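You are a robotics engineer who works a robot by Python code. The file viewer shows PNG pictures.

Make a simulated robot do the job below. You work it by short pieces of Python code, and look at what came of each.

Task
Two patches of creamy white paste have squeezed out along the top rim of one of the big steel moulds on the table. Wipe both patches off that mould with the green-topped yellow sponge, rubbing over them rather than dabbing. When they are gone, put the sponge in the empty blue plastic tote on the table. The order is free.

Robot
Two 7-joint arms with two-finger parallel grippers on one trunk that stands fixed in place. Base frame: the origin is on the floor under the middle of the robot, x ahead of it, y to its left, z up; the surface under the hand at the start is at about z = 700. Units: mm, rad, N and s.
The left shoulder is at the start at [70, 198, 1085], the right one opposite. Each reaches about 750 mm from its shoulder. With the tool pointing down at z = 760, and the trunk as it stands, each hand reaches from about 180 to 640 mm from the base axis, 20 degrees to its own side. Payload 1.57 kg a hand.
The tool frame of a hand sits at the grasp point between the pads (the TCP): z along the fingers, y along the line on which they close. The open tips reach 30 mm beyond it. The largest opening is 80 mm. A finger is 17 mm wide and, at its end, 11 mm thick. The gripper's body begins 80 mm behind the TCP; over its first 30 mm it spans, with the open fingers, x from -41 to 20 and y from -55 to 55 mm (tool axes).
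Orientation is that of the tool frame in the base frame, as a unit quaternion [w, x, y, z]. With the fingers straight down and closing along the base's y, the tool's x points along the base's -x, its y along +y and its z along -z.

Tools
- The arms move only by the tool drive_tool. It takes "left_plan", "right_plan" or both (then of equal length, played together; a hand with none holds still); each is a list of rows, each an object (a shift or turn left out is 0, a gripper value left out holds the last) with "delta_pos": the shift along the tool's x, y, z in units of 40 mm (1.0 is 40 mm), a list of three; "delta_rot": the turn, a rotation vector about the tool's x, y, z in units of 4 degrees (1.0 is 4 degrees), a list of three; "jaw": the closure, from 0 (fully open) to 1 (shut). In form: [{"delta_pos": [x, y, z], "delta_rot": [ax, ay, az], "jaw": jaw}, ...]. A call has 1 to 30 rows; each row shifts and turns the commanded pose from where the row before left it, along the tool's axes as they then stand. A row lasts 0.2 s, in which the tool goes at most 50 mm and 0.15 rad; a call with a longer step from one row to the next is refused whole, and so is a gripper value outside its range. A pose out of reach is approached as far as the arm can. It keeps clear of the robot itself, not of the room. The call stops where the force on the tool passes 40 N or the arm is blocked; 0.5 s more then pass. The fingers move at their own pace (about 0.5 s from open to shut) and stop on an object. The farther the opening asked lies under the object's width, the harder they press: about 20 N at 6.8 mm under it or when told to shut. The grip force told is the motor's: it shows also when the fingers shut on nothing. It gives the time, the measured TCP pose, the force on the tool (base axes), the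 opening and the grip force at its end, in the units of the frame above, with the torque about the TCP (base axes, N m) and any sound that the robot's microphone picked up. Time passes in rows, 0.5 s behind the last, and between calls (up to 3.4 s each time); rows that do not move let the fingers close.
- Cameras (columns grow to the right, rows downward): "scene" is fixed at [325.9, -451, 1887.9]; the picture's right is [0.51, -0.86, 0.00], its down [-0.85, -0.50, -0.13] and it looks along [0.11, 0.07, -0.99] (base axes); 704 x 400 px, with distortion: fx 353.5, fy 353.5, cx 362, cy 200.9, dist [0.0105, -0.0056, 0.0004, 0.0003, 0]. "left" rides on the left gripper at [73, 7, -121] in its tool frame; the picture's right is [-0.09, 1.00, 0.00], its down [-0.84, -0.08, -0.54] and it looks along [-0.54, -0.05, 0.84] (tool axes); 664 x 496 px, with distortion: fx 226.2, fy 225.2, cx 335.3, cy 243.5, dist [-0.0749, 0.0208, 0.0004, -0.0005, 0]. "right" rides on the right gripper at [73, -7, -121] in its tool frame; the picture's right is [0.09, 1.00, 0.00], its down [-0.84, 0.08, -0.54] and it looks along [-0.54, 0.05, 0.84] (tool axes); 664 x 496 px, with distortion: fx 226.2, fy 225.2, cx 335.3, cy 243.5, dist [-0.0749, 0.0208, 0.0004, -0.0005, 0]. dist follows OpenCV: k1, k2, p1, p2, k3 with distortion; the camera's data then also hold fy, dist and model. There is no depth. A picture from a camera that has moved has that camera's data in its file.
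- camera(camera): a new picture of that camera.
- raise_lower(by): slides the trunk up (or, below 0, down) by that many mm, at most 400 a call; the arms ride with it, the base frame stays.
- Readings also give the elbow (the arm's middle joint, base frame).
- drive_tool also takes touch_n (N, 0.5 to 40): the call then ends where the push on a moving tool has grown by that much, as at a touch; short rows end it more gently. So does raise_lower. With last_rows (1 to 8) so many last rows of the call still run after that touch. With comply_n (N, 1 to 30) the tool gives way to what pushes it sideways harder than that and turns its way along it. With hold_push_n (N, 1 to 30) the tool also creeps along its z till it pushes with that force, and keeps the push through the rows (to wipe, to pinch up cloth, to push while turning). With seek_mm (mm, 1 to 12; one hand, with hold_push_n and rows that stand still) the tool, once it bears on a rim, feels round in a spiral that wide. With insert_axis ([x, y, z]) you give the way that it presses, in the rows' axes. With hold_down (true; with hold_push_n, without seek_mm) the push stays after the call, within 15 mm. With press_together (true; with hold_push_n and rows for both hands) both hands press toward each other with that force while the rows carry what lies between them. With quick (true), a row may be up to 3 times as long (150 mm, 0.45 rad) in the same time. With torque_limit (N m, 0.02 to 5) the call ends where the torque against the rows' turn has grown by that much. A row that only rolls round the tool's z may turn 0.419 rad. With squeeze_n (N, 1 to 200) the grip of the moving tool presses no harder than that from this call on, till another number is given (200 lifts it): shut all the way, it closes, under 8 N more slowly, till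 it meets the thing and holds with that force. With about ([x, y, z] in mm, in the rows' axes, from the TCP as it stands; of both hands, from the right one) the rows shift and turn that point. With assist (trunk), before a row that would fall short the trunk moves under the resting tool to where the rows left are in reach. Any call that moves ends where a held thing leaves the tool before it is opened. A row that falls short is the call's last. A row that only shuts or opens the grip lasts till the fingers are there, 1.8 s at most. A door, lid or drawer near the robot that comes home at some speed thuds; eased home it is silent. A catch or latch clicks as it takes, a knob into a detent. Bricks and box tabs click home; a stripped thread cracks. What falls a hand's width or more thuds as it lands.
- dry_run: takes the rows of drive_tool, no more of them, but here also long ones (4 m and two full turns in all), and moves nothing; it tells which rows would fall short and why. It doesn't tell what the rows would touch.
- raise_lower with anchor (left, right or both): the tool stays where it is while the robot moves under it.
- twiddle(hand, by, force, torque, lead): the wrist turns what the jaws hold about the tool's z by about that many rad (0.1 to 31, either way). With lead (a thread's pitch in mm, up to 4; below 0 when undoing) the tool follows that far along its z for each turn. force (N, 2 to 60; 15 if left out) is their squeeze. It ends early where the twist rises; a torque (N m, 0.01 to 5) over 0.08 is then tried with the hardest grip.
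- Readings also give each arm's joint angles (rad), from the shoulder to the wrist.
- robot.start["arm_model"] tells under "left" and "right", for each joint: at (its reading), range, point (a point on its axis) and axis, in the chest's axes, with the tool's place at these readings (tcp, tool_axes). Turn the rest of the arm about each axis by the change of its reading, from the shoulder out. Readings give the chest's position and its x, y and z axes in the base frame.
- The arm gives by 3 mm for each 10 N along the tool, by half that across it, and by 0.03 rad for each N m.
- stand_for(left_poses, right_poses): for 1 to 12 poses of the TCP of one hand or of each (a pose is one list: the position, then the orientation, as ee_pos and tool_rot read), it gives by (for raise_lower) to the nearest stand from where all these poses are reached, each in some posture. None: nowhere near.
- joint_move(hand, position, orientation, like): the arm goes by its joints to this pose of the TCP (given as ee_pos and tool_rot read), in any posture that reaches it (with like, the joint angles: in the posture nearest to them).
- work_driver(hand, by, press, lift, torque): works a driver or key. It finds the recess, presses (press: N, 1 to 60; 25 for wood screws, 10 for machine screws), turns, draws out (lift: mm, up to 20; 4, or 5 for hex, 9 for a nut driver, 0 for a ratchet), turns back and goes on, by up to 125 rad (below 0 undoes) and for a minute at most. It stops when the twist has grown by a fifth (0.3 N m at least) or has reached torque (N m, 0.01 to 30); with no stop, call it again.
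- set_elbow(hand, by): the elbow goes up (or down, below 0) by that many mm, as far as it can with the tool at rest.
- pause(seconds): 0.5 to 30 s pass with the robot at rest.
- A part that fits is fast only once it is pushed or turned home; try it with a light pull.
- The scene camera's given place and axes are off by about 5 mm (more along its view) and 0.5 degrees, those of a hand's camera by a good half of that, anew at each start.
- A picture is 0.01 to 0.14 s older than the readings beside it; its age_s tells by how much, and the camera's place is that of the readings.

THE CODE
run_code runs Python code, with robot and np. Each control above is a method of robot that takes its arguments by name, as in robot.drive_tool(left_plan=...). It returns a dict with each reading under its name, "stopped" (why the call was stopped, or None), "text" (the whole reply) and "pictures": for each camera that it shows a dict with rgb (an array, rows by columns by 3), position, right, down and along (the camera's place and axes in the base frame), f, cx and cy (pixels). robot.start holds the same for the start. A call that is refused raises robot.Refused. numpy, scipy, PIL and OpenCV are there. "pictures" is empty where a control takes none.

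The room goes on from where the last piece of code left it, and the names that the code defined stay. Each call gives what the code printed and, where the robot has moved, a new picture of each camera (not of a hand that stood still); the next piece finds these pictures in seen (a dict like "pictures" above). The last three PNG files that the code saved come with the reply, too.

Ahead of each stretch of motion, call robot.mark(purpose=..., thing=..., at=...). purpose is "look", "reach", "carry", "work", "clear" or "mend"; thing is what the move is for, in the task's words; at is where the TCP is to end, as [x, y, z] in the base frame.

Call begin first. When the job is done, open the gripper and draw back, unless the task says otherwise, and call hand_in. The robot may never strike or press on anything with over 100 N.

Request:
begin()

```text
The code runs in /workdir/runs/start0.
time: 0.0
left_ee_pos: [440.4, -67.1, 1170.0]
left_tool_rot: [0.0, -0.001, 1.0, 0.0]
left_ft_force: [0.1, -0.8, -0.3]
left_ft_torque: [0.0, -0.02, 0.01]
left_finger_gap: 79.8
left_grasp_force: 0.1
left_joint angles: [2.302, -0.218, -1.532, 0.693, 2.162, -2.009, 1.065]
left_elbow: [245.3, 115.7, 1243.2]
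right_ee_pos: [333.8, -435.5, 1209.4]
right_tool_rot: [0.0, 0.0, 1.0, 0.0]
right_ft_force: [-0.3, -0.5, 0.5]
right_ft_torque: [0.0, -0.03, -0.03]
right_finger_gap: 80.2
right_grasp_force: 0.0
right_joint angles: [0.075, 2.436, 0.237, 1.29, 2.4, -2.011, -0.009]
right_elbow: [85.4, -357.2, 1281.5]
trunk travel left (down, up): [-658.0, 282.0]
chest position: [3.2, -2.7, 1084.2]
chest axes: [[1.0, 0.0, -0.0021], [0.0, 1.0, 0.0016], [0.0021, -0.0016, 1.0]]
at 0 s; pictures: scene, right, left
```

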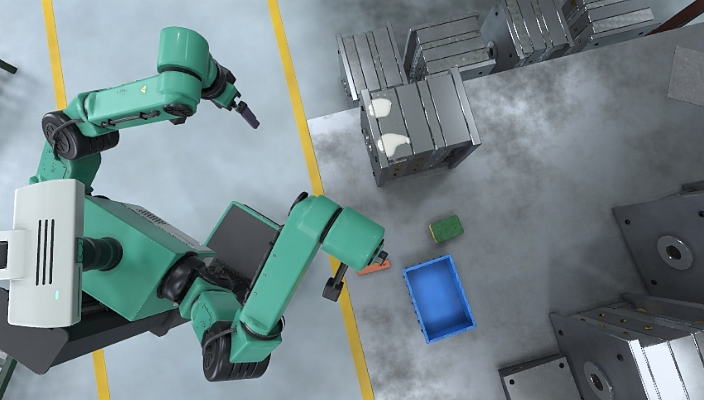

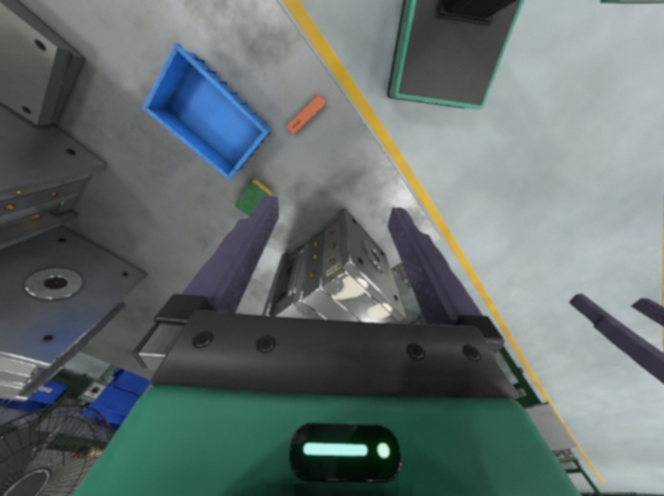

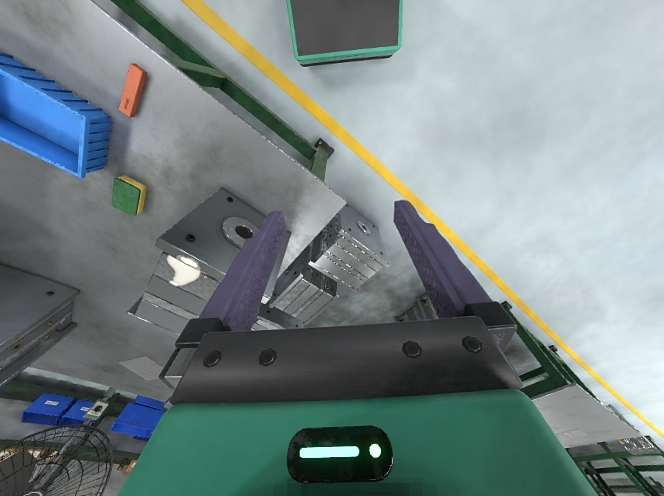

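```python
import cv2, json
from PIL import Image
print(robot.start.keys())
P=robot.start['pictures']
for k,v in P.items():
    print(k,{a:(b if a!='rgb' else b.shape) for a,b in v.items()})
print(robot.start['arm_model'])
def crop(p,box,s,name):
    im=Image.fromarray(p['rgb']).crop(box)
    im=im.resize((im.width*s,im.height*s),Image.LANCZOS); im.save(name)
crop(P['scene'],(320,20,520,200),6,'a.png')
crop(P['scene'],(340,190,520,360),6,'b.png')
crop(P['left'],(90,150,330,350),5,'c.png')
```

```text
dict_keys(['stopped', 'text', 'time', 'left_ee_pos', 'left_tool_rot', 'left_ft_force', 'left_ft_torque', 'left_finger_gap', 'left_grasp_force', 'left_joint angles', 'left_elbow', 'right_ee_pos', 'right_tool_rot', 'right_ft_force', 'right_ft_torque', 'right_finger_gap', 'right_grasp_force', 'right_joint angles', 'right_elbow', 'trunk travel left (down, up)', 'chest position', 'chest axes', 'pictures', 'arm_model'])
scene {'position': array([ 325.9, -451. , 1887.9]), 'right': array([ 0.5061, -0.8625,  0.    ]), 'down': array([-0.8549, -0.5016, -0.1326]), 'along': array([ 0.1143,  0.0671, -0.9912]), 'f': 353.5, 'cx': 362.0, 'cy': 200.9, 'fy': 353.5, 'dist': array([ 0.0105, -0.0056,  0.0004,  0.0003,  0.    ]), 'model': 'radial', 'age_s': 0.033, 'rgb': (400, 704, 3)}
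right {'position': array([ 259.6, -443.3, 1332.3]), 'right': array([-0.093 ,  0.9957,  0.0015]), 'down': array([0.8371, 0.0773, 0.5415]), 'along': array([ 0.539 ,  0.0517, -0.8408]), 'f': 226.2, 'cx': 335.3, 'cy': 243.5, 'fy': 225.2, 'dist': array([-0.0749,  0.0208,  0.0004, -0.0005,  0.    ]), 'model': 'radial', 'age_s': 0.024, 'rgb': (496, 664, 3)}
left {'position': array([ 369.1,  -61.1, 1290.1]), 'right': array([8.89e-02, 9.96e-01, 2.00e-04]), 'down': array([ 0.8369, -0.0748,  0.5422]), 'along': array([ 0.54  , -0.0481, -0.8402]), 'f': 226.2, 'cx': 335.3, 'cy': 243.5, 'fy': 225.2, 'dist': array([-0.0749,  0.0208,  0.0004, -0.0005,  0.    ]), 'model': 'radial', 'age_s': 0.041, 'rgb': (496, 664, 3)}
{'left': {'at': [2.30157, -0.21904, -1.53153, 0.69377, 2.16246, -2.00887, 1.06552], 'range': [[-1.15192, 2.96706], [-0.40143, 2.56563], [-2.56563, 2.56563], [0.03491, 2.51327], [-2.86234, 2.86234], [-2.00713, 2.00713], [-3.00197, 3.00197]], 'point': [[67.7, 135.3, 0.2], [67.7, 200.1, 0.1], [122.1, 183.9, 49.1], [243.8, 119.0, 160.2], [300.6, 63.9, 213.4], [435.7, -61.4, 296.8], [436.0, -61.6, 241.8]], 'axis': [[0.0, -1.0, 0.0016], [-0.669, 0.0012, 0.7432], [-0.7255, 0.2162, -0.6534], [0.6622, -0.0395, -0.7483], [-0.4379, 0.79, -0.4292], [-0.8741, -0.4858, -0.0024], [-0.0048, 0.0036, 1.0]], 'slides': [False, False, False, False, False, False, False], 'tcp': [436.7, -62.1, 86.8], 'tool_axes': [[-1.0, -0.002, -0.0048], [-0.0019, 1.0, -0.0037], [0.0048, -0.0036, -1.0]]}, 'right': {'at': [0.07592, 2.43613, 0.23736, 1.2898, 2.40018, -2.01114, -0.00925], 'range': [[-1.15192, 2.96706], [-0.40143, 2.56563], [-2.56563, 2.56563], [0.03491, 2.51327], [-2.86234, 2.86234], [-2.00713, 2.00713], [-3.00197, 3.00197]], 'point': [[67.7, -131.8, 0.7], [67.7, -196.6, 0.8], [63.3, -245.1, 57.7],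 [79.5, -353.3, 197.0], [153.0, -372.6, 254.7], [327.6, -431.4, 338.0], [327.8, -431.5, 283.0]], 'axis': [[0.0, -1.0, 0.0016], [-0.997, -0.0001, -0.0779], [-0.0593, -0.6472, 0.76], [-0.2835, 0.7409, 0.6088], [0.9031, -0.0072, 0.4293], [-0.0087, -1.0, 0.0016], [0.0033, -0.0016, -1.0]], 'slides': [False, False, False, False, False, False, False], 'tcp': [328.3, -431.8, 128.0], 'tool_axes': [[-1.0, -0.0006, -0.0033], [-0.0005, 1.0, -0.0016], [0.0033, -0.0016, -1.0]]}}
at 0 s; pictures: a.png, b.png, c.png
```

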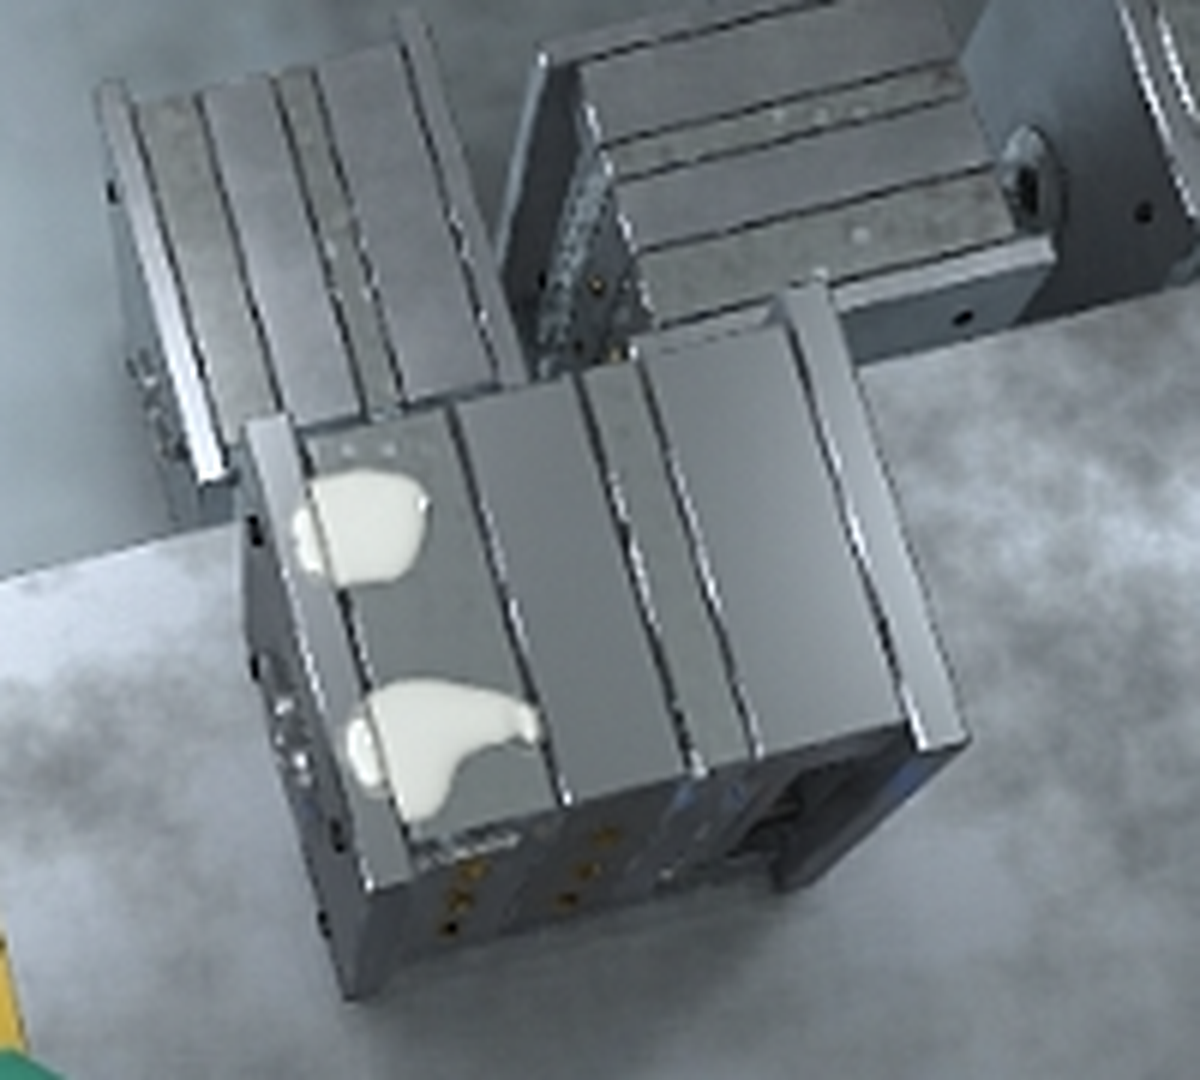

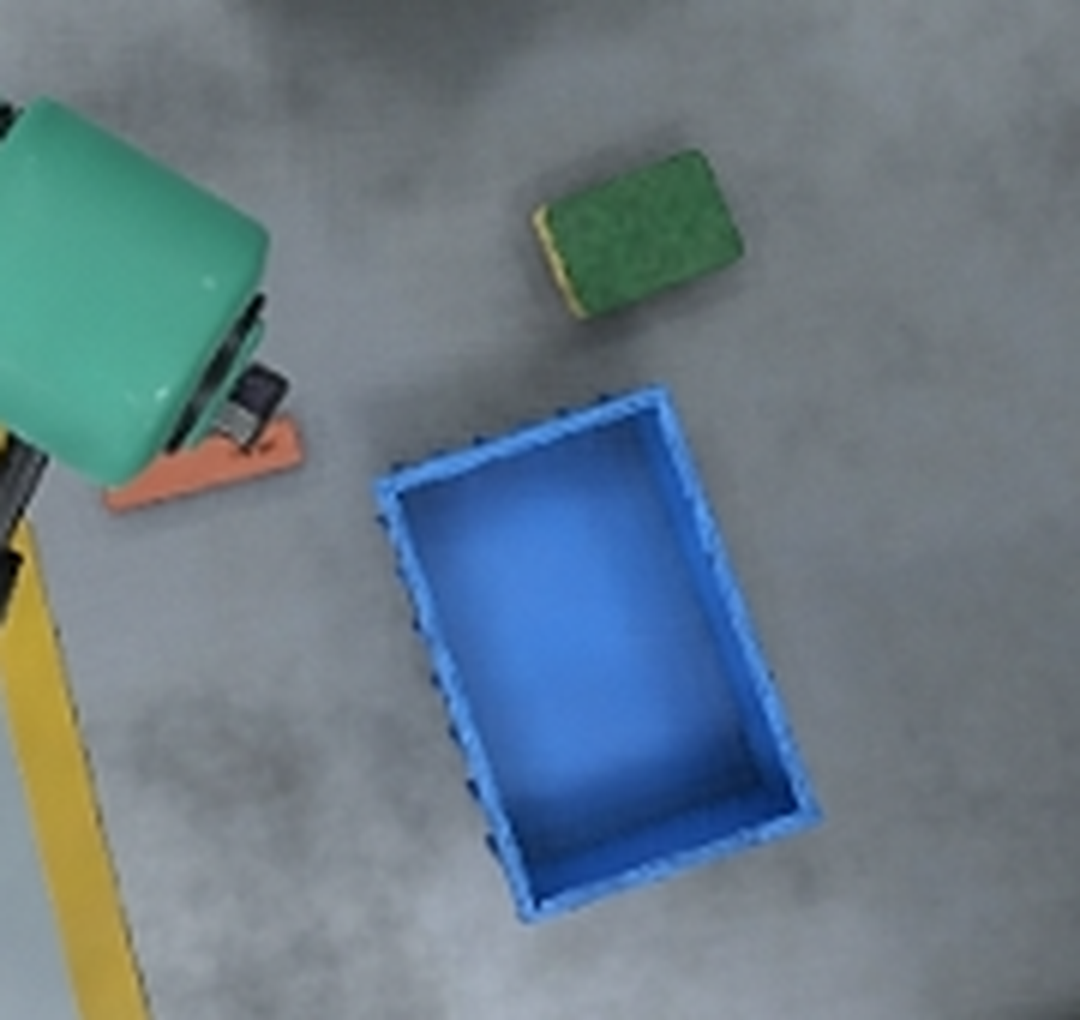

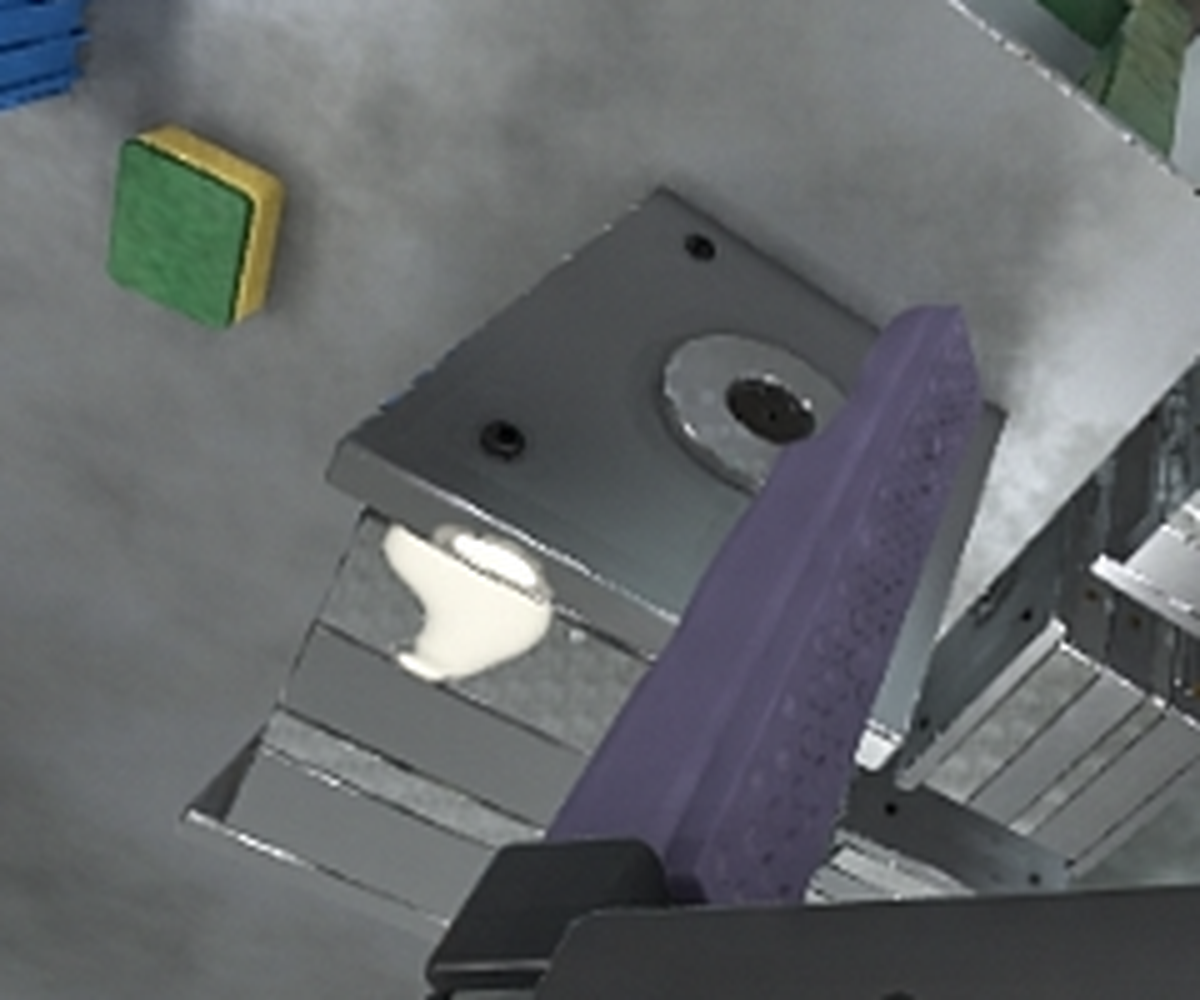

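```python
def ray(p,u,v):
    K=np.array([[p['f'],0,p['cx']],[0,p['fy'],p['cy']],[0,0,1.]])
    x,y=cv2.undistortPointsIter(np.array([[[u,v]]],float),K,p['dist'],None,None,(3,100,1e-9))[0,0]
    d=x*p['right']+y*p['down']+p['along']
    return p['position'],d/np.linalg.norm(d)
def proj(p,X):
    X=np.atleast_2d(np.array(X,float))-p['position']
    c=np.stack([X@p['right'],X@p['down'],X@p['along']],1)
    K=np.array([[p['f'],0,p['cx']],[0,p['fy'],p['cy']],[0,0,1.]])
    return cv2.projectPoints(c,np.zeros(3),np.zeros(3),K,p['dist'])[0][:,0]
def onz(p,u,v,z):
    o,d=ray(p,u,v); return o+d*(z-o[2])/d[2]
def tri(obs):
    A=np.zeros((3,3));b=np.zeros(3);R=[]
    for p,u,v in obs:
        o,d=ray(p,u,v);M=np.eye(3)-np.outer(d,d);A+=M;b+=M@o;R.append((o,M))
    X=np.linalg.solve(A,b)
    return X.round(1),[round(float(np.linalg.norm(M@(X-o))),1) for o,M in R]
S,L,Rr=P['scene'],P['left'],P['right']
def a(x,y): return (S,320+x/6-.5,20+y/6-.5)
def b(x,y): return (S,340+x/6-.5,190+y/6-.5)
def c(x,y): return (L,90+x/5-.5,150+y/5-.5)
print('mould top front right corner',tri([a(368,892),c(345,440)]))
print('mould bottom front right',tri([a(350,998),c(662,186)]))
print('mould top front left',tri([a(247,425),c(897,742)]))
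print('mould top back right',tri([a(968,738),c(185,818)]))
print('patch tip',tri([a(530,738),c(400,658)]))
print('patch tip2',tri([a(418,822),c(388,528)]))
print('sponge',tri([b(545,207),c(252,190)]),tri([b(590,316),c(128,138)]),tri([b(702,148),c(230,328)]),tri([b(747,252),c(105,270)]))
crop(Rr,(130,30,410,330),4,'a.png')
crop(L,(0,40,180,230),6,'b.png')
```

```text
mould top front right corner (array([ 535.8, -386.7,  964.9]), [2.1, 2.1])
mould bottom front right (array([ 537.7, -390.3,  691.9]), [1.3, 1.3])
mould top front left (array([ 697.1, -228.5,  964. ]), [2.3, 2.3])
mould top back right (array([ 733.9, -585.1,  957.3]), [0.3, 0.3])
patch tip (array([ 632.6, -413.9,  968.5]), [2.2, 2.2])
patch tip2 (array([ 574.2, -390. ,  964.8]), [1.6, 1.6])
sponge (array([ 509.1, -605.9,  716.6]), [0.1, 0.1]) (array([ 471.3, -655.3,  720.1]), [2.6, 2.6]) (array([ 583.6, -664.4,  718.3]), [2.4, 2.4]) (array([ 542.2, -712. ,  723.8]), [0.0, 0.0])
at 0 s; pictures: a.png, b.png
```

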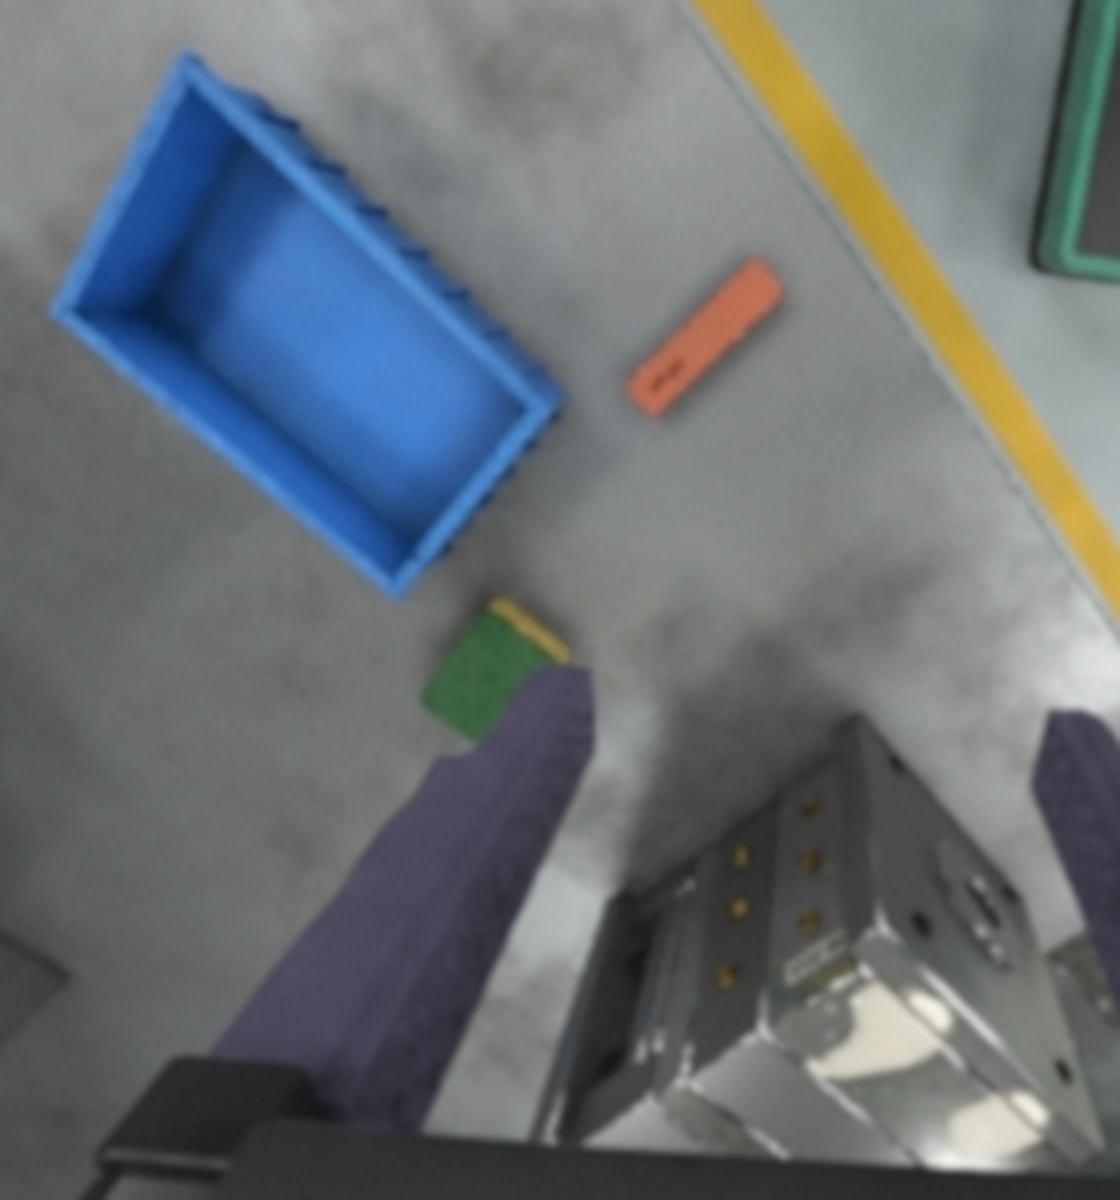

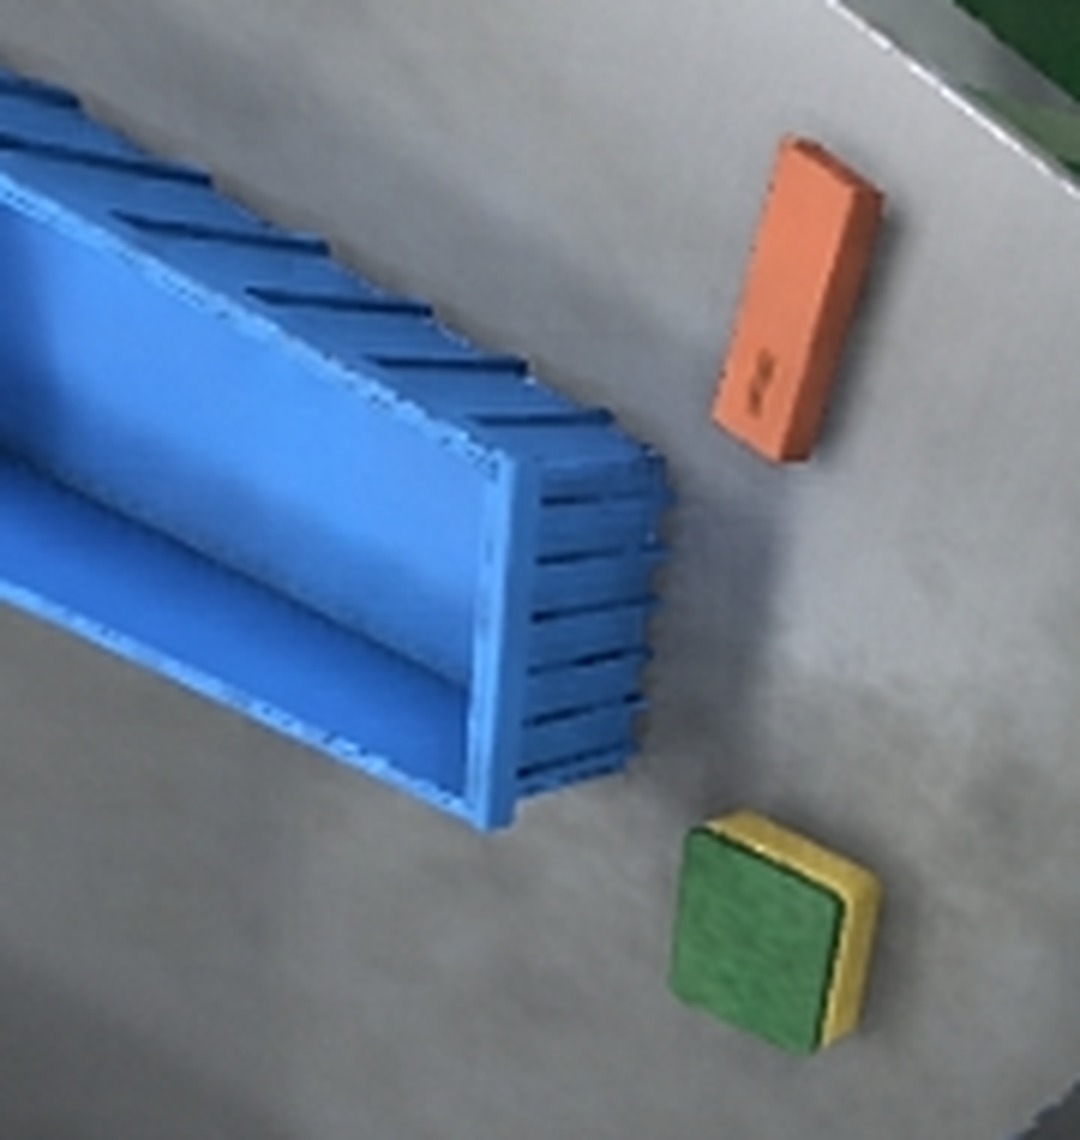

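```python
def r4(x,y): return (Rr,130+x/4-.5,30+y/4-.5)
def l6(x,y): return (L,0+x/6-.5,40+y/6-.5)
print('tote near-left',tri([b(373,483),r4(565,398),l6(505,452)]))
print('tote far-left',tri([b(665,383),r4(397,600),l6(482,830)]))
print('tote near-right',tri([b(523,925),r4(185,50)]))
print('tote far-right',tri([b(823,820),r4(50,313)]))
print('sponge c',tri([b(590,316),c(128,138),r4(487,608)]),tri([b(747,252),c(105,270),r4(418,700)]))
print('sponge bottom',tri([b(578,320),c(172,122),r4(497,595)]),tri([b(531,212),c(287,182)]))
print('mould top front right corner',tri([a(368,892),c(345,440),r4(882,925)]))
print('mould bottom front right',tri([a(350,998),c(662,186),r4(858,713)]))
print('orange',tri([b(303,462),l6(712,418),r4(624,388)]))
for name,pts in dict(p1=[(418,822),(385,790),(350,760),(348,725),(375,688),(420,678),(530,703),(540,730),(490,745),(450,780)],p2=[(292,525),(300,570),(340,585),(395,580),(425,530),(420,485),(365,468),(315,480)],mould=[(368,892),(247,425),(825,280),(968,738),(412,860),(905,722),(305,432)]).items():
    print(name)
    for q in pts: print('  ',onz(*a(*q),964).round(0))
```

```text
tote near-left (array([ 329.9, -588.8,  766.6]), [2.9, 6.6, 4.6])
tote far-left (array([ 454.6, -698.7,  764.8]), [2.1, 1.5, 3.4])
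tote near-right (array([ 178.7, -764.9,  766.2]), [0.7, 0.7])
tote far-right (array([ 300.1, -870. ,  770. ]), [0.1, 0.1])
sponge c (array([ 470.9, -656.3,  718.8]), [2.1, 3.2, 1.3]) (array([ 542.1, -712.6,  723.2]), [0.5, 0.2, 0.7])
sponge bottom (array([ 470.3, -657.5,  688.5]), [3.3, 3.7, 1.7]) (array([ 509. , -603.1,  695.2]), [3.2, 3.2])
mould top front right corner (array([ 535.6, -386.9,  964.1]), [1.7, 2.4, 0.8])
mould bottom front right (array([ 537.5, -390. ,  692.4]), [1.3, 1.4, 0.4])
orange (array([ 323.8, -561. ,  709. ]), [2.8, 3.6, 0.9])
p1
   [ 573. -390.  964.]
   [ 578. -370.  964.]
   [ 582. -350.  964.]
   [ 596. -341.  964.]
   [ 617. -343.  964.]
   [ 631. -358.  964.]
   [ 646. -407.  964.]
   [ 637. -417.  964.]
   [ 620. -401.  964.]
   [ 597. -393.  964.]
p2
   [ 664. -272.  964.]
   [ 648. -286.  964.]
   [ 651. -305.  964.]
   [ 665. -325.  964.]
   [ 693. -325.  964.]
   [ 710. -313.  964.]
   [ 705. -287.  964.]
   [ 688. -270.  964.]
mould
   [ 534. -387.  964.]
   [ 695. -230.  964.]
   [ 891. -425.  964.]
   [ 731. -584.  964.]
   [ 556. -397.  964.]
   [ 724. -556.  964.]
   [ 706. -255.  964.]
at 0 s; pictures: none, as the robot has not moved
```

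```python
from scipy.spatial.transform import Rotation as Rot, Slerp
def q2R(q): return Rot.from_quat([q[1],q[2],q[3],q[0]])
def R2q(R):
    x,y,z,w=R.as_quat(); return [float(w),float(x),float(y),float(z)]
def ori(yaw,tilt,roll=0):
    y=np.radians(yaw);t=np.radians(tilt)
    h=np.array([np.cos(y),np.sin(y),0]);s=np.array([-np.sin(y),np.cos(y),0])
    z=h*np.sin(t)+np.array([0,0,-np.cos(t)])
    R=Rot.from_matrix(np.stack([np.cross(s,z),s,z],1))
    return Rot.from_rotvec(h*np.radians(roll))*R
def rows_from(p0,R0,poses,jaws=None):
    rows=[];p=np.array(p0,float);R=R0
    for i,(q,Q) in enumerate(poses):
        q=np.array(q,float)
        r={'delta_pos':(R.inv().apply(q-p)/40).tolist(),'delta_rot':(np.degrees((R.inv()*Q).as_rotvec())/4).tolist()}
        if jaws is not None and jaws[i] is not None: r['jaw']=float(jaws[i])
        rows.append(r);p=q;R=Q
    return rows
def pose(r): return np.array(r['right_ee_pos'],float),q2R(r['right_tool_rot'])
st=robot.start
p0,R0=pose(st)
sp=np.array([526.5,-659.5,692.])
def hv(yaw): return np.array([np.cos(np.radians(yaw)),np.sin(np.radians(yaw)),0])
U=np.array([0.716,0.698,0]);V=np.array([0.698,-0.716,0]);O=np.array([534.5,-387,964.])
for t in (35,38,40):
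    g=sp-hv(-38.3)*20*np.sin(np.radians(t))+[0,0,37]
    w1=O+U*30+V*55-hv(-35)*12+[0,0,35]
    w2=O+U*200+V*50-hv(-35)*12+[0,0,35]
    tt=np.array([316,-731,737.])-hv(-45)*12
    poses=[(g-ori(-38.3,t).apply([0,0,85]),ori(-38.3,t)),(g,ori(-38.3,t)),(g+[0,0,300],ori(-38.3,t)),(w1+[0,0,40],ori(-35,t)),(w1,ori(-35,t)),(w2,ori(-35,t)),(w2+[0,0,60],ori(-35,t)),(tt+[0,0,300],ori(-45,t)),(tt,ori(-45,t))]
    r=robot.dry_run(right_plan=rows_from(p0,R0,poses))
    print(t,r['text'])
    print(robot.stand_for(right_poses=[list(map(float,p))+R2q(R) for p,R in poses])['text'])
```

```text
35 right hand would fall short: row 2, 3, 6, 7, 8 (row 2: joint 1 at its end (1 is at the shoulder); short by 50.0 mm and 0.0 rad; another posture of the arm reaches the last pose; with assist the robot looks for a place from which the rows are in reach)
by: None
38 every row is in reach
by: None
40 every row is in reach
by: None
at 0 s; pictures: scene
```

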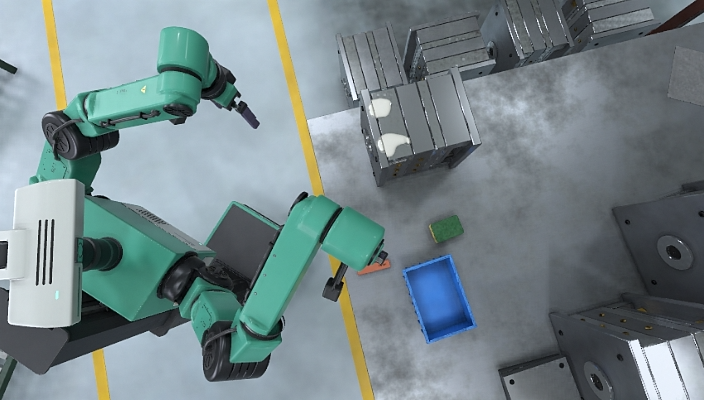

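```python
for t in (40,42,45):
    g=sp-hv(-38.3)*20*np.sin(np.radians(t))+[0,0,36]
    w1=O+U*30+V*55-hv(-35)*12+[0,0,35]
    w2=O+U*200+V*50-hv(-35)*12+[0,0,35]
    tt=np.array([316,-731,737.])-hv(-45)*12
    poses=[(g-ori(-38.3,t).apply([0,0,85]),ori(-38.3,t)),(g,ori(-38.3,t)),(w1,ori(-35,t)),(w2,ori(-35,t)),(w2,ori(-20,t)),(tt,ori(-45,t))]
    print(t,[robot.stand_for(right_poses=[list(map(float,p))+R2q(R)])['text'] for p,R in poses])
    print([round(float(np.linalg.norm(p-R.apply([0,0,210])-[70.9,-199.3,1085]))) for p,R in poses])
```

```text
40 ['by: -100.0', 'by: -200.0', 'by: 0.0', 'by: None', 'by: 100.0', 'by: -200.0']
[466, 538, 428, 527, 511, 488]
42 ['by: -100.0', 'by: -200.0', 'by: 0.0', 'by: 100.0', 'by: 0.0', 'by: -200.0']
[460, 534, 422, 522, 506, 485]
45 ['by: -100.0', 'by: -200.0', 'by: 0.0', 'by: 0.0', 'by: 0.0', 'by: -200.0']
[452, 529, 413, 514, 497, 482]
at 0 s; pictures: scene
```

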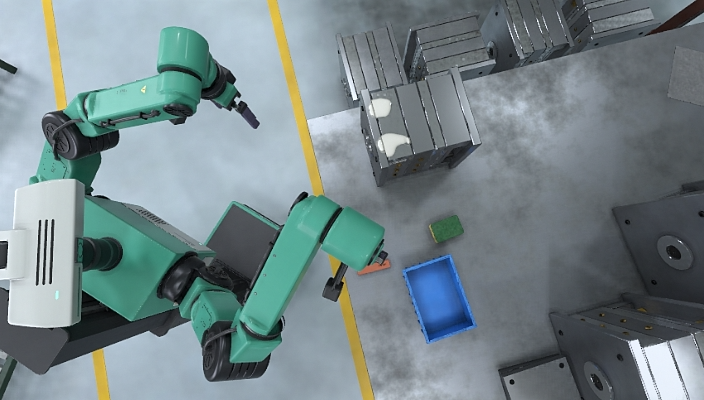

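```python
from scipy.optimize import least_squares
AM=st['arm_model'];CH=np.array(st['chest position'])
def fk(q,side='right',ch=CH):
    m=AM[side];R=np.eye(3);t=np.zeros(3);pts=[]
    for i in range(7):
        pt=np.array(m['point'][i]);ax=np.array(m['axis'][i]);ax=ax/np.linalg.norm(ax)
        pts.append(R@pt+t)
        Ri=Rot.from_rotvec(ax*(q[i]-m['at'][i])).as_matrix()
        t=t+R@(pt-Ri@pt);R=R@Ri
    return R@np.array(m['tcp'])+t+ch,Rot.from_matrix(R@np.array(m['tool_axes']).T),np.array(pts)+ch
rg=np.array(AM['right']['range']);q0=np.array(st['right_joint angles'])
print(fk(q0)[0],st['right_ee_pos'])
def ik(p,R,qs,ch=CH,w=0.01):
    def f(q):
        a_,b_,_=fk(q,ch=ch)
        return np.r_[(a_-p),200*(b_*R.inv()).as_rotvec(),w*(q-qs)]
    s=least_squares(f,np.clip(qs,rg[:,0]+1e-3,rg[:,1]-1e-3),bounds=(rg[:,0],rg[:,1]))
    return s.x,np.linalg.norm(s.fun[:6])
t=40
g=sp-hv(-38.3)*20*np.sin(np.radians(t))+[0,0,36];Rg=ori(-38.3,t)
pre=g-Rg.apply([0,0,85])
rng=np.random.default_rng(0)
for nm,p in (('pre',pre),('g',g)):
    sols=[]
    for i in range(40):
        q,e=ik(p,Rg,rng.uniform(rg[:,0],rg[:,1]))
        if e<0.5: sols.append(q)
    sols.sort(key=lambda q:np.linalg.norm(q-q0))
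    print(nm)
    for q in sols[:25]: print(q.round(2),fk(q)[2][3].round(0),round(np.linalg.norm(q-q0),2))
```

```text
[ 331.6080921  -434.5962354  1211.84105307] [333.8, -435.5, 1209.4]
pre
[ 0.2   0.67  0.32  1.37  0.36 -1.12  0.31] [ 134. -362.  904.] 2.86
[-1.15  1.66  0.54  1.46  0.86 -0.51  1.23] [ 113. -447. 1078.] 2.9
[ 0.59  1.51 -1.1   1.46  0.85 -0.59  1.12] [ 104. -447. 1059.] 2.94
[ 0.25  0.6   0.39  1.35  0.29 -1.15  0.22] [ 147. -349.  898.] 2.95
[ 0.7   1.51 -1.22  1.46  0.85 -0.58  1.13] [ 105. -447. 1060.] 3.02
[ 1.02  1.52 -1.56  1.46  0.85 -0.56  1.15] [ 107. -447. 1064.] 3.29
[ 0.5   0.35  0.66  1.28 -0.   -1.19 -0.09] [ 200. -302.  895.] 3.34
[-0.81  2.03 -0.3   1.38  0.41 -0.1   2.17] [ 165. -426. 1138.] 3.68
[-0.83  2.06 -0.33  1.32  0.17 -0.04  2.44] [ 169. -424. 1139.] 4.02
[ 1.17  0.12  1.45  1.13 -0.72 -0.98 -0.7 ] [ 298. -257.  994.] 4.4
[ 1.2   0.12  1.48  1.13 -0.74 -0.97 -0.71] [ 300. -257.  999.] 4.43
[1.95 0.47 2.57 1.46 2.31 0.36 1.07] [ 280. -325. 1145.] 4.43
[1.82 0.34 2.42 1.46 2.28 0.51 1.31] [ 298. -301. 1123.] 4.51
[1.78 0.31 2.37 1.46 2.29 0.56 1.38] [ 302. -293. 1114.] 4.53
[1.69 0.25 2.28 1.46 2.31 0.64 1.49] [ 308. -281. 1096.] 4.57
[1.67 0.24 2.26 1.46 2.32 0.66 1.51] [ 309. -279. 1092.] 4.57
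[-0.89  1.9   0.02  1.08 -1.09  0.27 -2.84] [ 151. -436. 1115.] 5.16
[ 1.7   0.31  2.16  1.06 -1.38 -0.59 -1.  ] [ 302. -297. 1101.] 5.32
[ 0.71  1.46 -1.04  1.06 -1.75  0.58 -2.74] [ 115. -445. 1056.] 5.87
[ 1.02  1.47 -1.4   1.06 -1.7   0.55 -2.73] [ 117. -445. 1063.] 5.94
[ 1.95  0.52  2.57  1.07 -1.95 -0.3  -0.95] [ 273. -337. 1141.] 5.95
[ 0.09  1.31 -0.15  1.07 -1.99  0.73 -2.81] [ 104. -440. 1020.] 6.01
[ 1.5   1.47 -1.95  1.06 -1.63  0.51 -2.73] [ 122. -445. 1072.] 6.15
[ 0.03  1.16  0.12  1.09 -2.16  0.83 -2.89] [ 102. -430.  990.] 6.24
[ 0.24  0.66  0.69  1.19 -2.73  1.11  3.  ] [ 136. -366.  908.] 6.97
g
[ 0.63  0.85 -0.43  0.67  0.72 -0.66  0.37] [ 194. -379.  959.] 2.91
[ 0.63  0.78 -0.26  0.64  0.61 -0.69  0.28] [ 201. -371.  955.] 2.96
[ 0.78  1.02 -1.08  0.75  1.04 -0.51  0.62] [ 186. -400.  987.] 3.0
[ 0.65  0.74 -0.15  0.61  0.54 -0.7   0.23] [ 206. -365.  953.] 3.01
[ 0.81  1.04 -1.17  0.76  1.08 -0.49  0.64] [ 187. -402.  991.] 3.04
[ 0.68  0.68  0.02  0.57  0.41 -0.72  0.14] [ 215. -357.  953.] 3.11
[ 0.71  0.65  0.12  0.54  0.33 -0.72  0.09] [ 221. -353.  954.] 3.18
[ 0.74  0.63  0.19  0.52  0.27 -0.72  0.05] [ 225. -350.  956.] 3.24
[ 0.77  0.6   0.28  0.49  0.2  -0.72  0.01] [ 230. -347.  959.] 3.32
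[ 1.25  1.06 -2.1   0.8   1.43 -0.28  0.85] [ 203. -405. 1027.] 3.7
[ 1.25  1.06 -2.1   0.8   1.43 -0.28  0.85] [ 203. -405. 1027.] 3.7
[ 0.92  0.55  0.67  0.35 -0.16 -0.67 -0.14] [ 247. -345.  979.] 3.71
[ 1.35  1.02 -2.34  0.8   1.55 -0.22  0.88] [ 211. -402. 1035.] 3.9
[ 1.4   0.99 -2.46  0.8   1.65 -0.19  0.87] [ 217. -399. 1039.] 4.01
[0.82 0.55 1.32 0.52 2.86 0.72 2.48] [ 222. -353.  955.] 4.45
[1.07 0.45 1.91 0.68 2.4  0.65 2.16] [ 254. -332.  976.] 4.46
[1.09 0.45 1.95 0.69 2.37 0.64 2.13] [ 256. -332.  978.] 4.46
[1.28 0.5  2.32 0.75 2.1  0.51 1.92] [ 266. -337. 1007.] 4.47
[1.39 0.57 2.57 0.78 1.92 0.4  1.79] [ 265. -348. 1026.] 4.49
[ 1.09  0.63  1.4   0.05 -1.   -0.52 -0.12] [ 238. -369. 1005.] 4.58
[ 1.09  0.63  1.4   0.05 -1.01 -0.52 -0.12] [ 238. -369. 1005.] 4.59
[ 1.09  0.64  1.4   0.03 -1.02 -0.52 -0.11] [ 237. -370. 1005.] 4.6
[ 1.09  0.64  1.4   0.03 -1.02 -0.52 -0.11] [ 237. -370. 1005.] 4.6
[ 0.94  0.89 -1.53  0.11 -0.82  0.48  2.7 ] [ 216. -376.  981.] 5.62
[ 0.93  0.85 -1.3   0.04 -1.01  0.5   2.65] [ 224. -369.  980.] 5.67
at 0 s; pictures: none, as the robot has not moved
```

```python
for qs in ([0.2,0.67,0.32,1.37,0.36,-1.12,0.31],[0.25,1.0,-0.1,1.4,0.65,-0.9,0.6],[0.3,1.2,-0.5,1.45,0.8,-0.8,0.8]):
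    qp,e=ik(pre,Rg,np.array(qs),w=1.0);print(qp.round(2),e)
    for s in np.linspace(0,1,11):
        p,R,pts=fk(q0+(qp-q0)*s)
        ln=(pre-p0)/np.linalg.norm(pre-p0);dv=(p-p0)-ln*((p-p0)@ln)
        print('  %.1f'%s,p.round(0),R.apply([0,0,1]).round(2),'elbow',pts[3].round(0),'cam',(p+R.apply([95,-7,-120])).round(0),'dev',round(np.linalg.norm(dv)),'u',round((p-O)@U))
# other moulds, from scene picture
for nm,(u,v,z) in dict(m1=(612,207,692),m1b=(640,290,692),m2=(500,368,760),m3=(550,312,692),m3t=(630,338,1000)).items(): print(nm,onz(S,u,v,z).round(0))
```

```text
[ 0.2   0.67  0.32  1.37  0.36 -1.12  0.31] 4.862631041734283e-05
  0.0 [ 332. -435. 1212.] [ 0. -0. -1.] elbow [  83. -356. 1281.] cam [ 236. -441. 1332.] dev 1 u -178
  0.1 [ 347. -488. 1181.] [ 0.1  -0.02 -1.  ] elbow [  83. -388. 1251.] cam [ 241. -483. 1292.] dev 36 u -204
  0.2 [ 362. -536. 1145.] [ 0.18 -0.05 -0.98] elbow [  85. -413. 1216.] cam [ 247. -520. 1246.] dev 66 u -227
  0.3 [ 376. -577. 1104.] [ 0.25 -0.08 -0.96] elbow [  87. -433. 1177.] cam [ 256. -550. 1195.] dev 88 u -246
  0.4 [ 390. -611. 1059.] [ 0.31 -0.12 -0.94] elbow [  92. -445. 1135.] cam [ 266. -572. 1140.] dev 101 u -260
  0.5 [ 403. -637. 1012.] [ 0.36 -0.17 -0.92] elbow [  97. -449. 1093.] cam [ 278. -586. 1084.] dev 106 u -268
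  0.6 [ 417. -653.  963.] [ 0.4  -0.22 -0.89] elbow [ 103. -446. 1050.] cam [ 291. -592. 1027.] dev 101 u -270
  0.7 [ 430. -659.  916.] [ 0.43 -0.27 -0.86] elbow [ 110. -435. 1008.] cam [ 305. -589.  971.] dev 88 u -264
  0.8 [ 444. -655.  871.] [ 0.46 -0.32 -0.83] elbow [ 118. -417.  969.] cam [ 320. -578.  917.] dev 66 u -252
  0.9 [ 458. -641.  829.] [ 0.48 -0.36 -0.8 ] elbow [ 126. -393.  934.] cam [ 336. -558.  868.] dev 37 u -232
  1.0 [ 474. -618.  793.] [ 0.5  -0.4  -0.77] elbow [ 134. -362.  904.] cam [ 352. -530.  824.] dev 0 u -205
[-0.    1.01  0.06  1.42  0.62 -0.95  0.64] 0.00420603982217715
  0.0 [ 332. -435. 1212.] [ 0. -0. -1.] elbow [  83. -356. 1281.] cam [ 236. -441. 1332.] dev 1 u -178
  0.1 [ 350. -484. 1178.] [ 0.07 -0.03 -1.  ] elbow [  86. -382. 1257.] cam [ 246. -475. 1291.] dev 32 u -200
  0.2 [ 366. -530. 1139.] [ 0.13 -0.07 -0.99] elbow [  89. -405. 1229.] cam [ 258. -505. 1245.] dev 58 u -220
  0.3 [ 380. -570. 1097.] [ 0.18 -0.12 -0.98] elbow [  92. -423. 1197.] cam [ 269. -530. 1195.] dev 78 u -238
  0.4 [ 393. -604. 1052.] [ 0.22 -0.18 -0.96] elbow [  95. -437. 1164.] cam [ 281. -550. 1142.] dev 91 u -252
  0.5 [ 405. -629. 1006.] [ 0.26 -0.23 -0.94] elbow [  97. -445. 1129.] cam [ 293. -564. 1087.] dev 96 u -262
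  0.6 [ 417. -647.  959.] [ 0.3  -0.28 -0.91] elbow [  98. -449. 1093.] cam [ 304. -572. 1031.] dev 94 u -265
  0.7 [ 430. -654.  913.] [ 0.34 -0.33 -0.88] elbow [  99. -447. 1057.] cam [ 316. -573.  975.] dev 83 u -261
  0.8 [ 443. -652.  869.] [ 0.39 -0.36 -0.85] elbow [  99. -441. 1021.] cam [ 328. -566.  922.] dev 63 u -250
  0.9 [ 458. -640.  829.] [ 0.44 -0.39 -0.81] elbow [  99. -429.  987.] cam [ 339. -552.  871.] dev 36 u -231
  1.0 [ 474. -618.  793.] [ 0.5  -0.4  -0.77] elbow [  98. -413.  955.] cam [ 352. -530.  824.] dev 0 u -205
[ 0.08  1.44 -0.5   1.46  0.83 -0.65  1.04] 0.010283164596236093
  0.0 [ 332. -435. 1212.] [ 0. -0. -1.] elbow [  83. -356. 1281.] cam [ 236. -441. 1332.] dev 1 u -178
  0.1 [ 348. -488. 1179.] [ 0.07 -0.06 -1.  ] elbow [  85. -376. 1263.] cam [ 246. -469. 1291.] dev 36 u -204
  0.2 [ 361. -539. 1142.] [ 0.11 -0.13 -0.99] elbow [  86. -394. 1243.] cam [ 257. -496. 1247.] dev 68 u -230
  0.3 [ 371. -584. 1103.] [ 0.14 -0.21 -0.97] elbow [  88. -410. 1222.] cam [ 269. -520. 1198.] dev 94 u -255
  0.4 [ 379. -623. 1062.] [ 0.16 -0.29 -0.94] elbow [  90. -423. 1198.] cam [ 281. -542. 1147.] dev 114 u -276
  0.5 [ 388. -654. 1019.] [ 0.19 -0.36 -0.91] elbow [  91. -434. 1174.] cam [ 293. -560. 1093.] dev 126 u -291
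  0.6 [ 400. -673.  975.] [ 0.22 -0.42 -0.88] elbow [  93. -442. 1148.] cam [ 305. -571. 1038.] dev 127 u -296
  0.7 [ 414. -681.  930.] [ 0.27 -0.46 -0.84] elbow [  95. -447. 1122.] cam [ 316. -576.  983.] dev 116 u -291
  0.8 [ 432. -675.  884.] [ 0.33 -0.48 -0.81] elbow [  96. -449. 1095.] cam [ 328. -571.  928.] dev 92 u -275
  0.9 [ 452. -654.  838.] [ 0.41 -0.46 -0.79] elbow [  98. -449. 1069.] cam [ 340. -557.  875.] dev 53 u -245
  1.0 [ 474. -618.  793.] [ 0.5  -0.4  -0.77] elbow [  99. -445. 1042.] cam [ 352. -530.  824.] dev 0 u -205
m1 [  875. -1111.   692.]
m1b [  671. -1307.   692.]
m2 [ 228. -991.  760.]
m3 [  459. -1084.   692.]
m3t [  468. -1112.  1000.]
at 0 s; pictures: none, as the robot has not moved
```

```python
robot.mark(purpose='reach',thing='green-topped yellow sponge',at=[float(x) for x in g])
r=robot.joint_move(hand='right',position=[float(x) for x in pre],orientation=R2q(Rg),like=[0.2,0.67,0.32,1.37,0.36,-1.12,0.31])
print(r['text']);print(pre)
```

```text
time: 3.9
left_ee_pos: [440.7, -67.4, 1170.4]
left_tool_rot: [0.0, -0.001, 1.0, 0.0]
left_ft_force: [0.1, -0.4, -0.2]
left_ft_torque: [-0.02, 0.02, 0.06]
left_finger_gap: 79.8
left_grasp_force: 0.0
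left_joint angles: [2.299, -0.225, -1.525, 0.684, 2.154, -2.016, 1.063]
left_elbow: [247.2, 117.5, 1244.3]
right_ee_pos: [473.5, -618.3, 793.3]
right_tool_rot: [0.323, 0.308, 0.887, -0.114]
right_ft_force: [-0.5, 0.9, 0.0]
right_ft_torque: [0.01, 0.0, -0.01]
right_finger_gap: 80.2
right_grasp_force: 0.1
right_joint angles: [0.19, 0.674, 0.326, 1.381, 0.353, -1.126, 0.311]
right_elbow: [131.8, -358.4, 903.7]
trunk travel left (down, up): [-658.0, 282.0]
chest position: [3.4, -2.9, 1084.3]
chest axes: [[1.0, 0.0, -0.0023], [0.0, 1.0, 0.0019], [0.0023, -0.0019, 1.0]]
[ 473.53332463 -617.66944035  793.11377767]
at 4 s; pictures: scene, right
```

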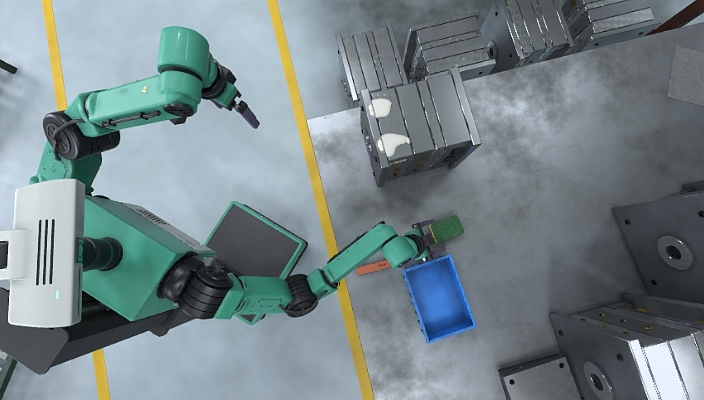

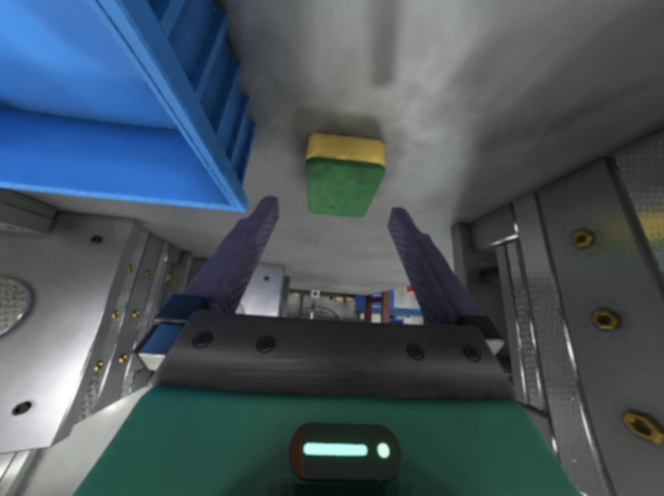

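```python
R1=seen['right'];S1=seen['scene']
crop(R1,(250,110,430,250),7,'a.png')
crop(S1,(380,195,490,285),10,'b.png')
print({k:v for k,v in R1.items() if k!='rgb'})
```

```text
{'position': array([ 362.8, -540.6,  838.9]), 'right': array([ 0.5638,  0.8235, -0.0633]), 'down': array([ 0.2798, -0.1183,  0.9527]), 'along': array([ 0.7771, -0.5548, -0.2972]), 'f': 226.2, 'cx': 335.3, 'cy': 243.5, 'fy': 225.2, 'dist': array([-0.0749,  0.0208,  0.0004, -0.0005,  0.    ]), 'model': 'radial', 'age_s': 0.047}
at 4 s; pictures: a.png, b.png
```

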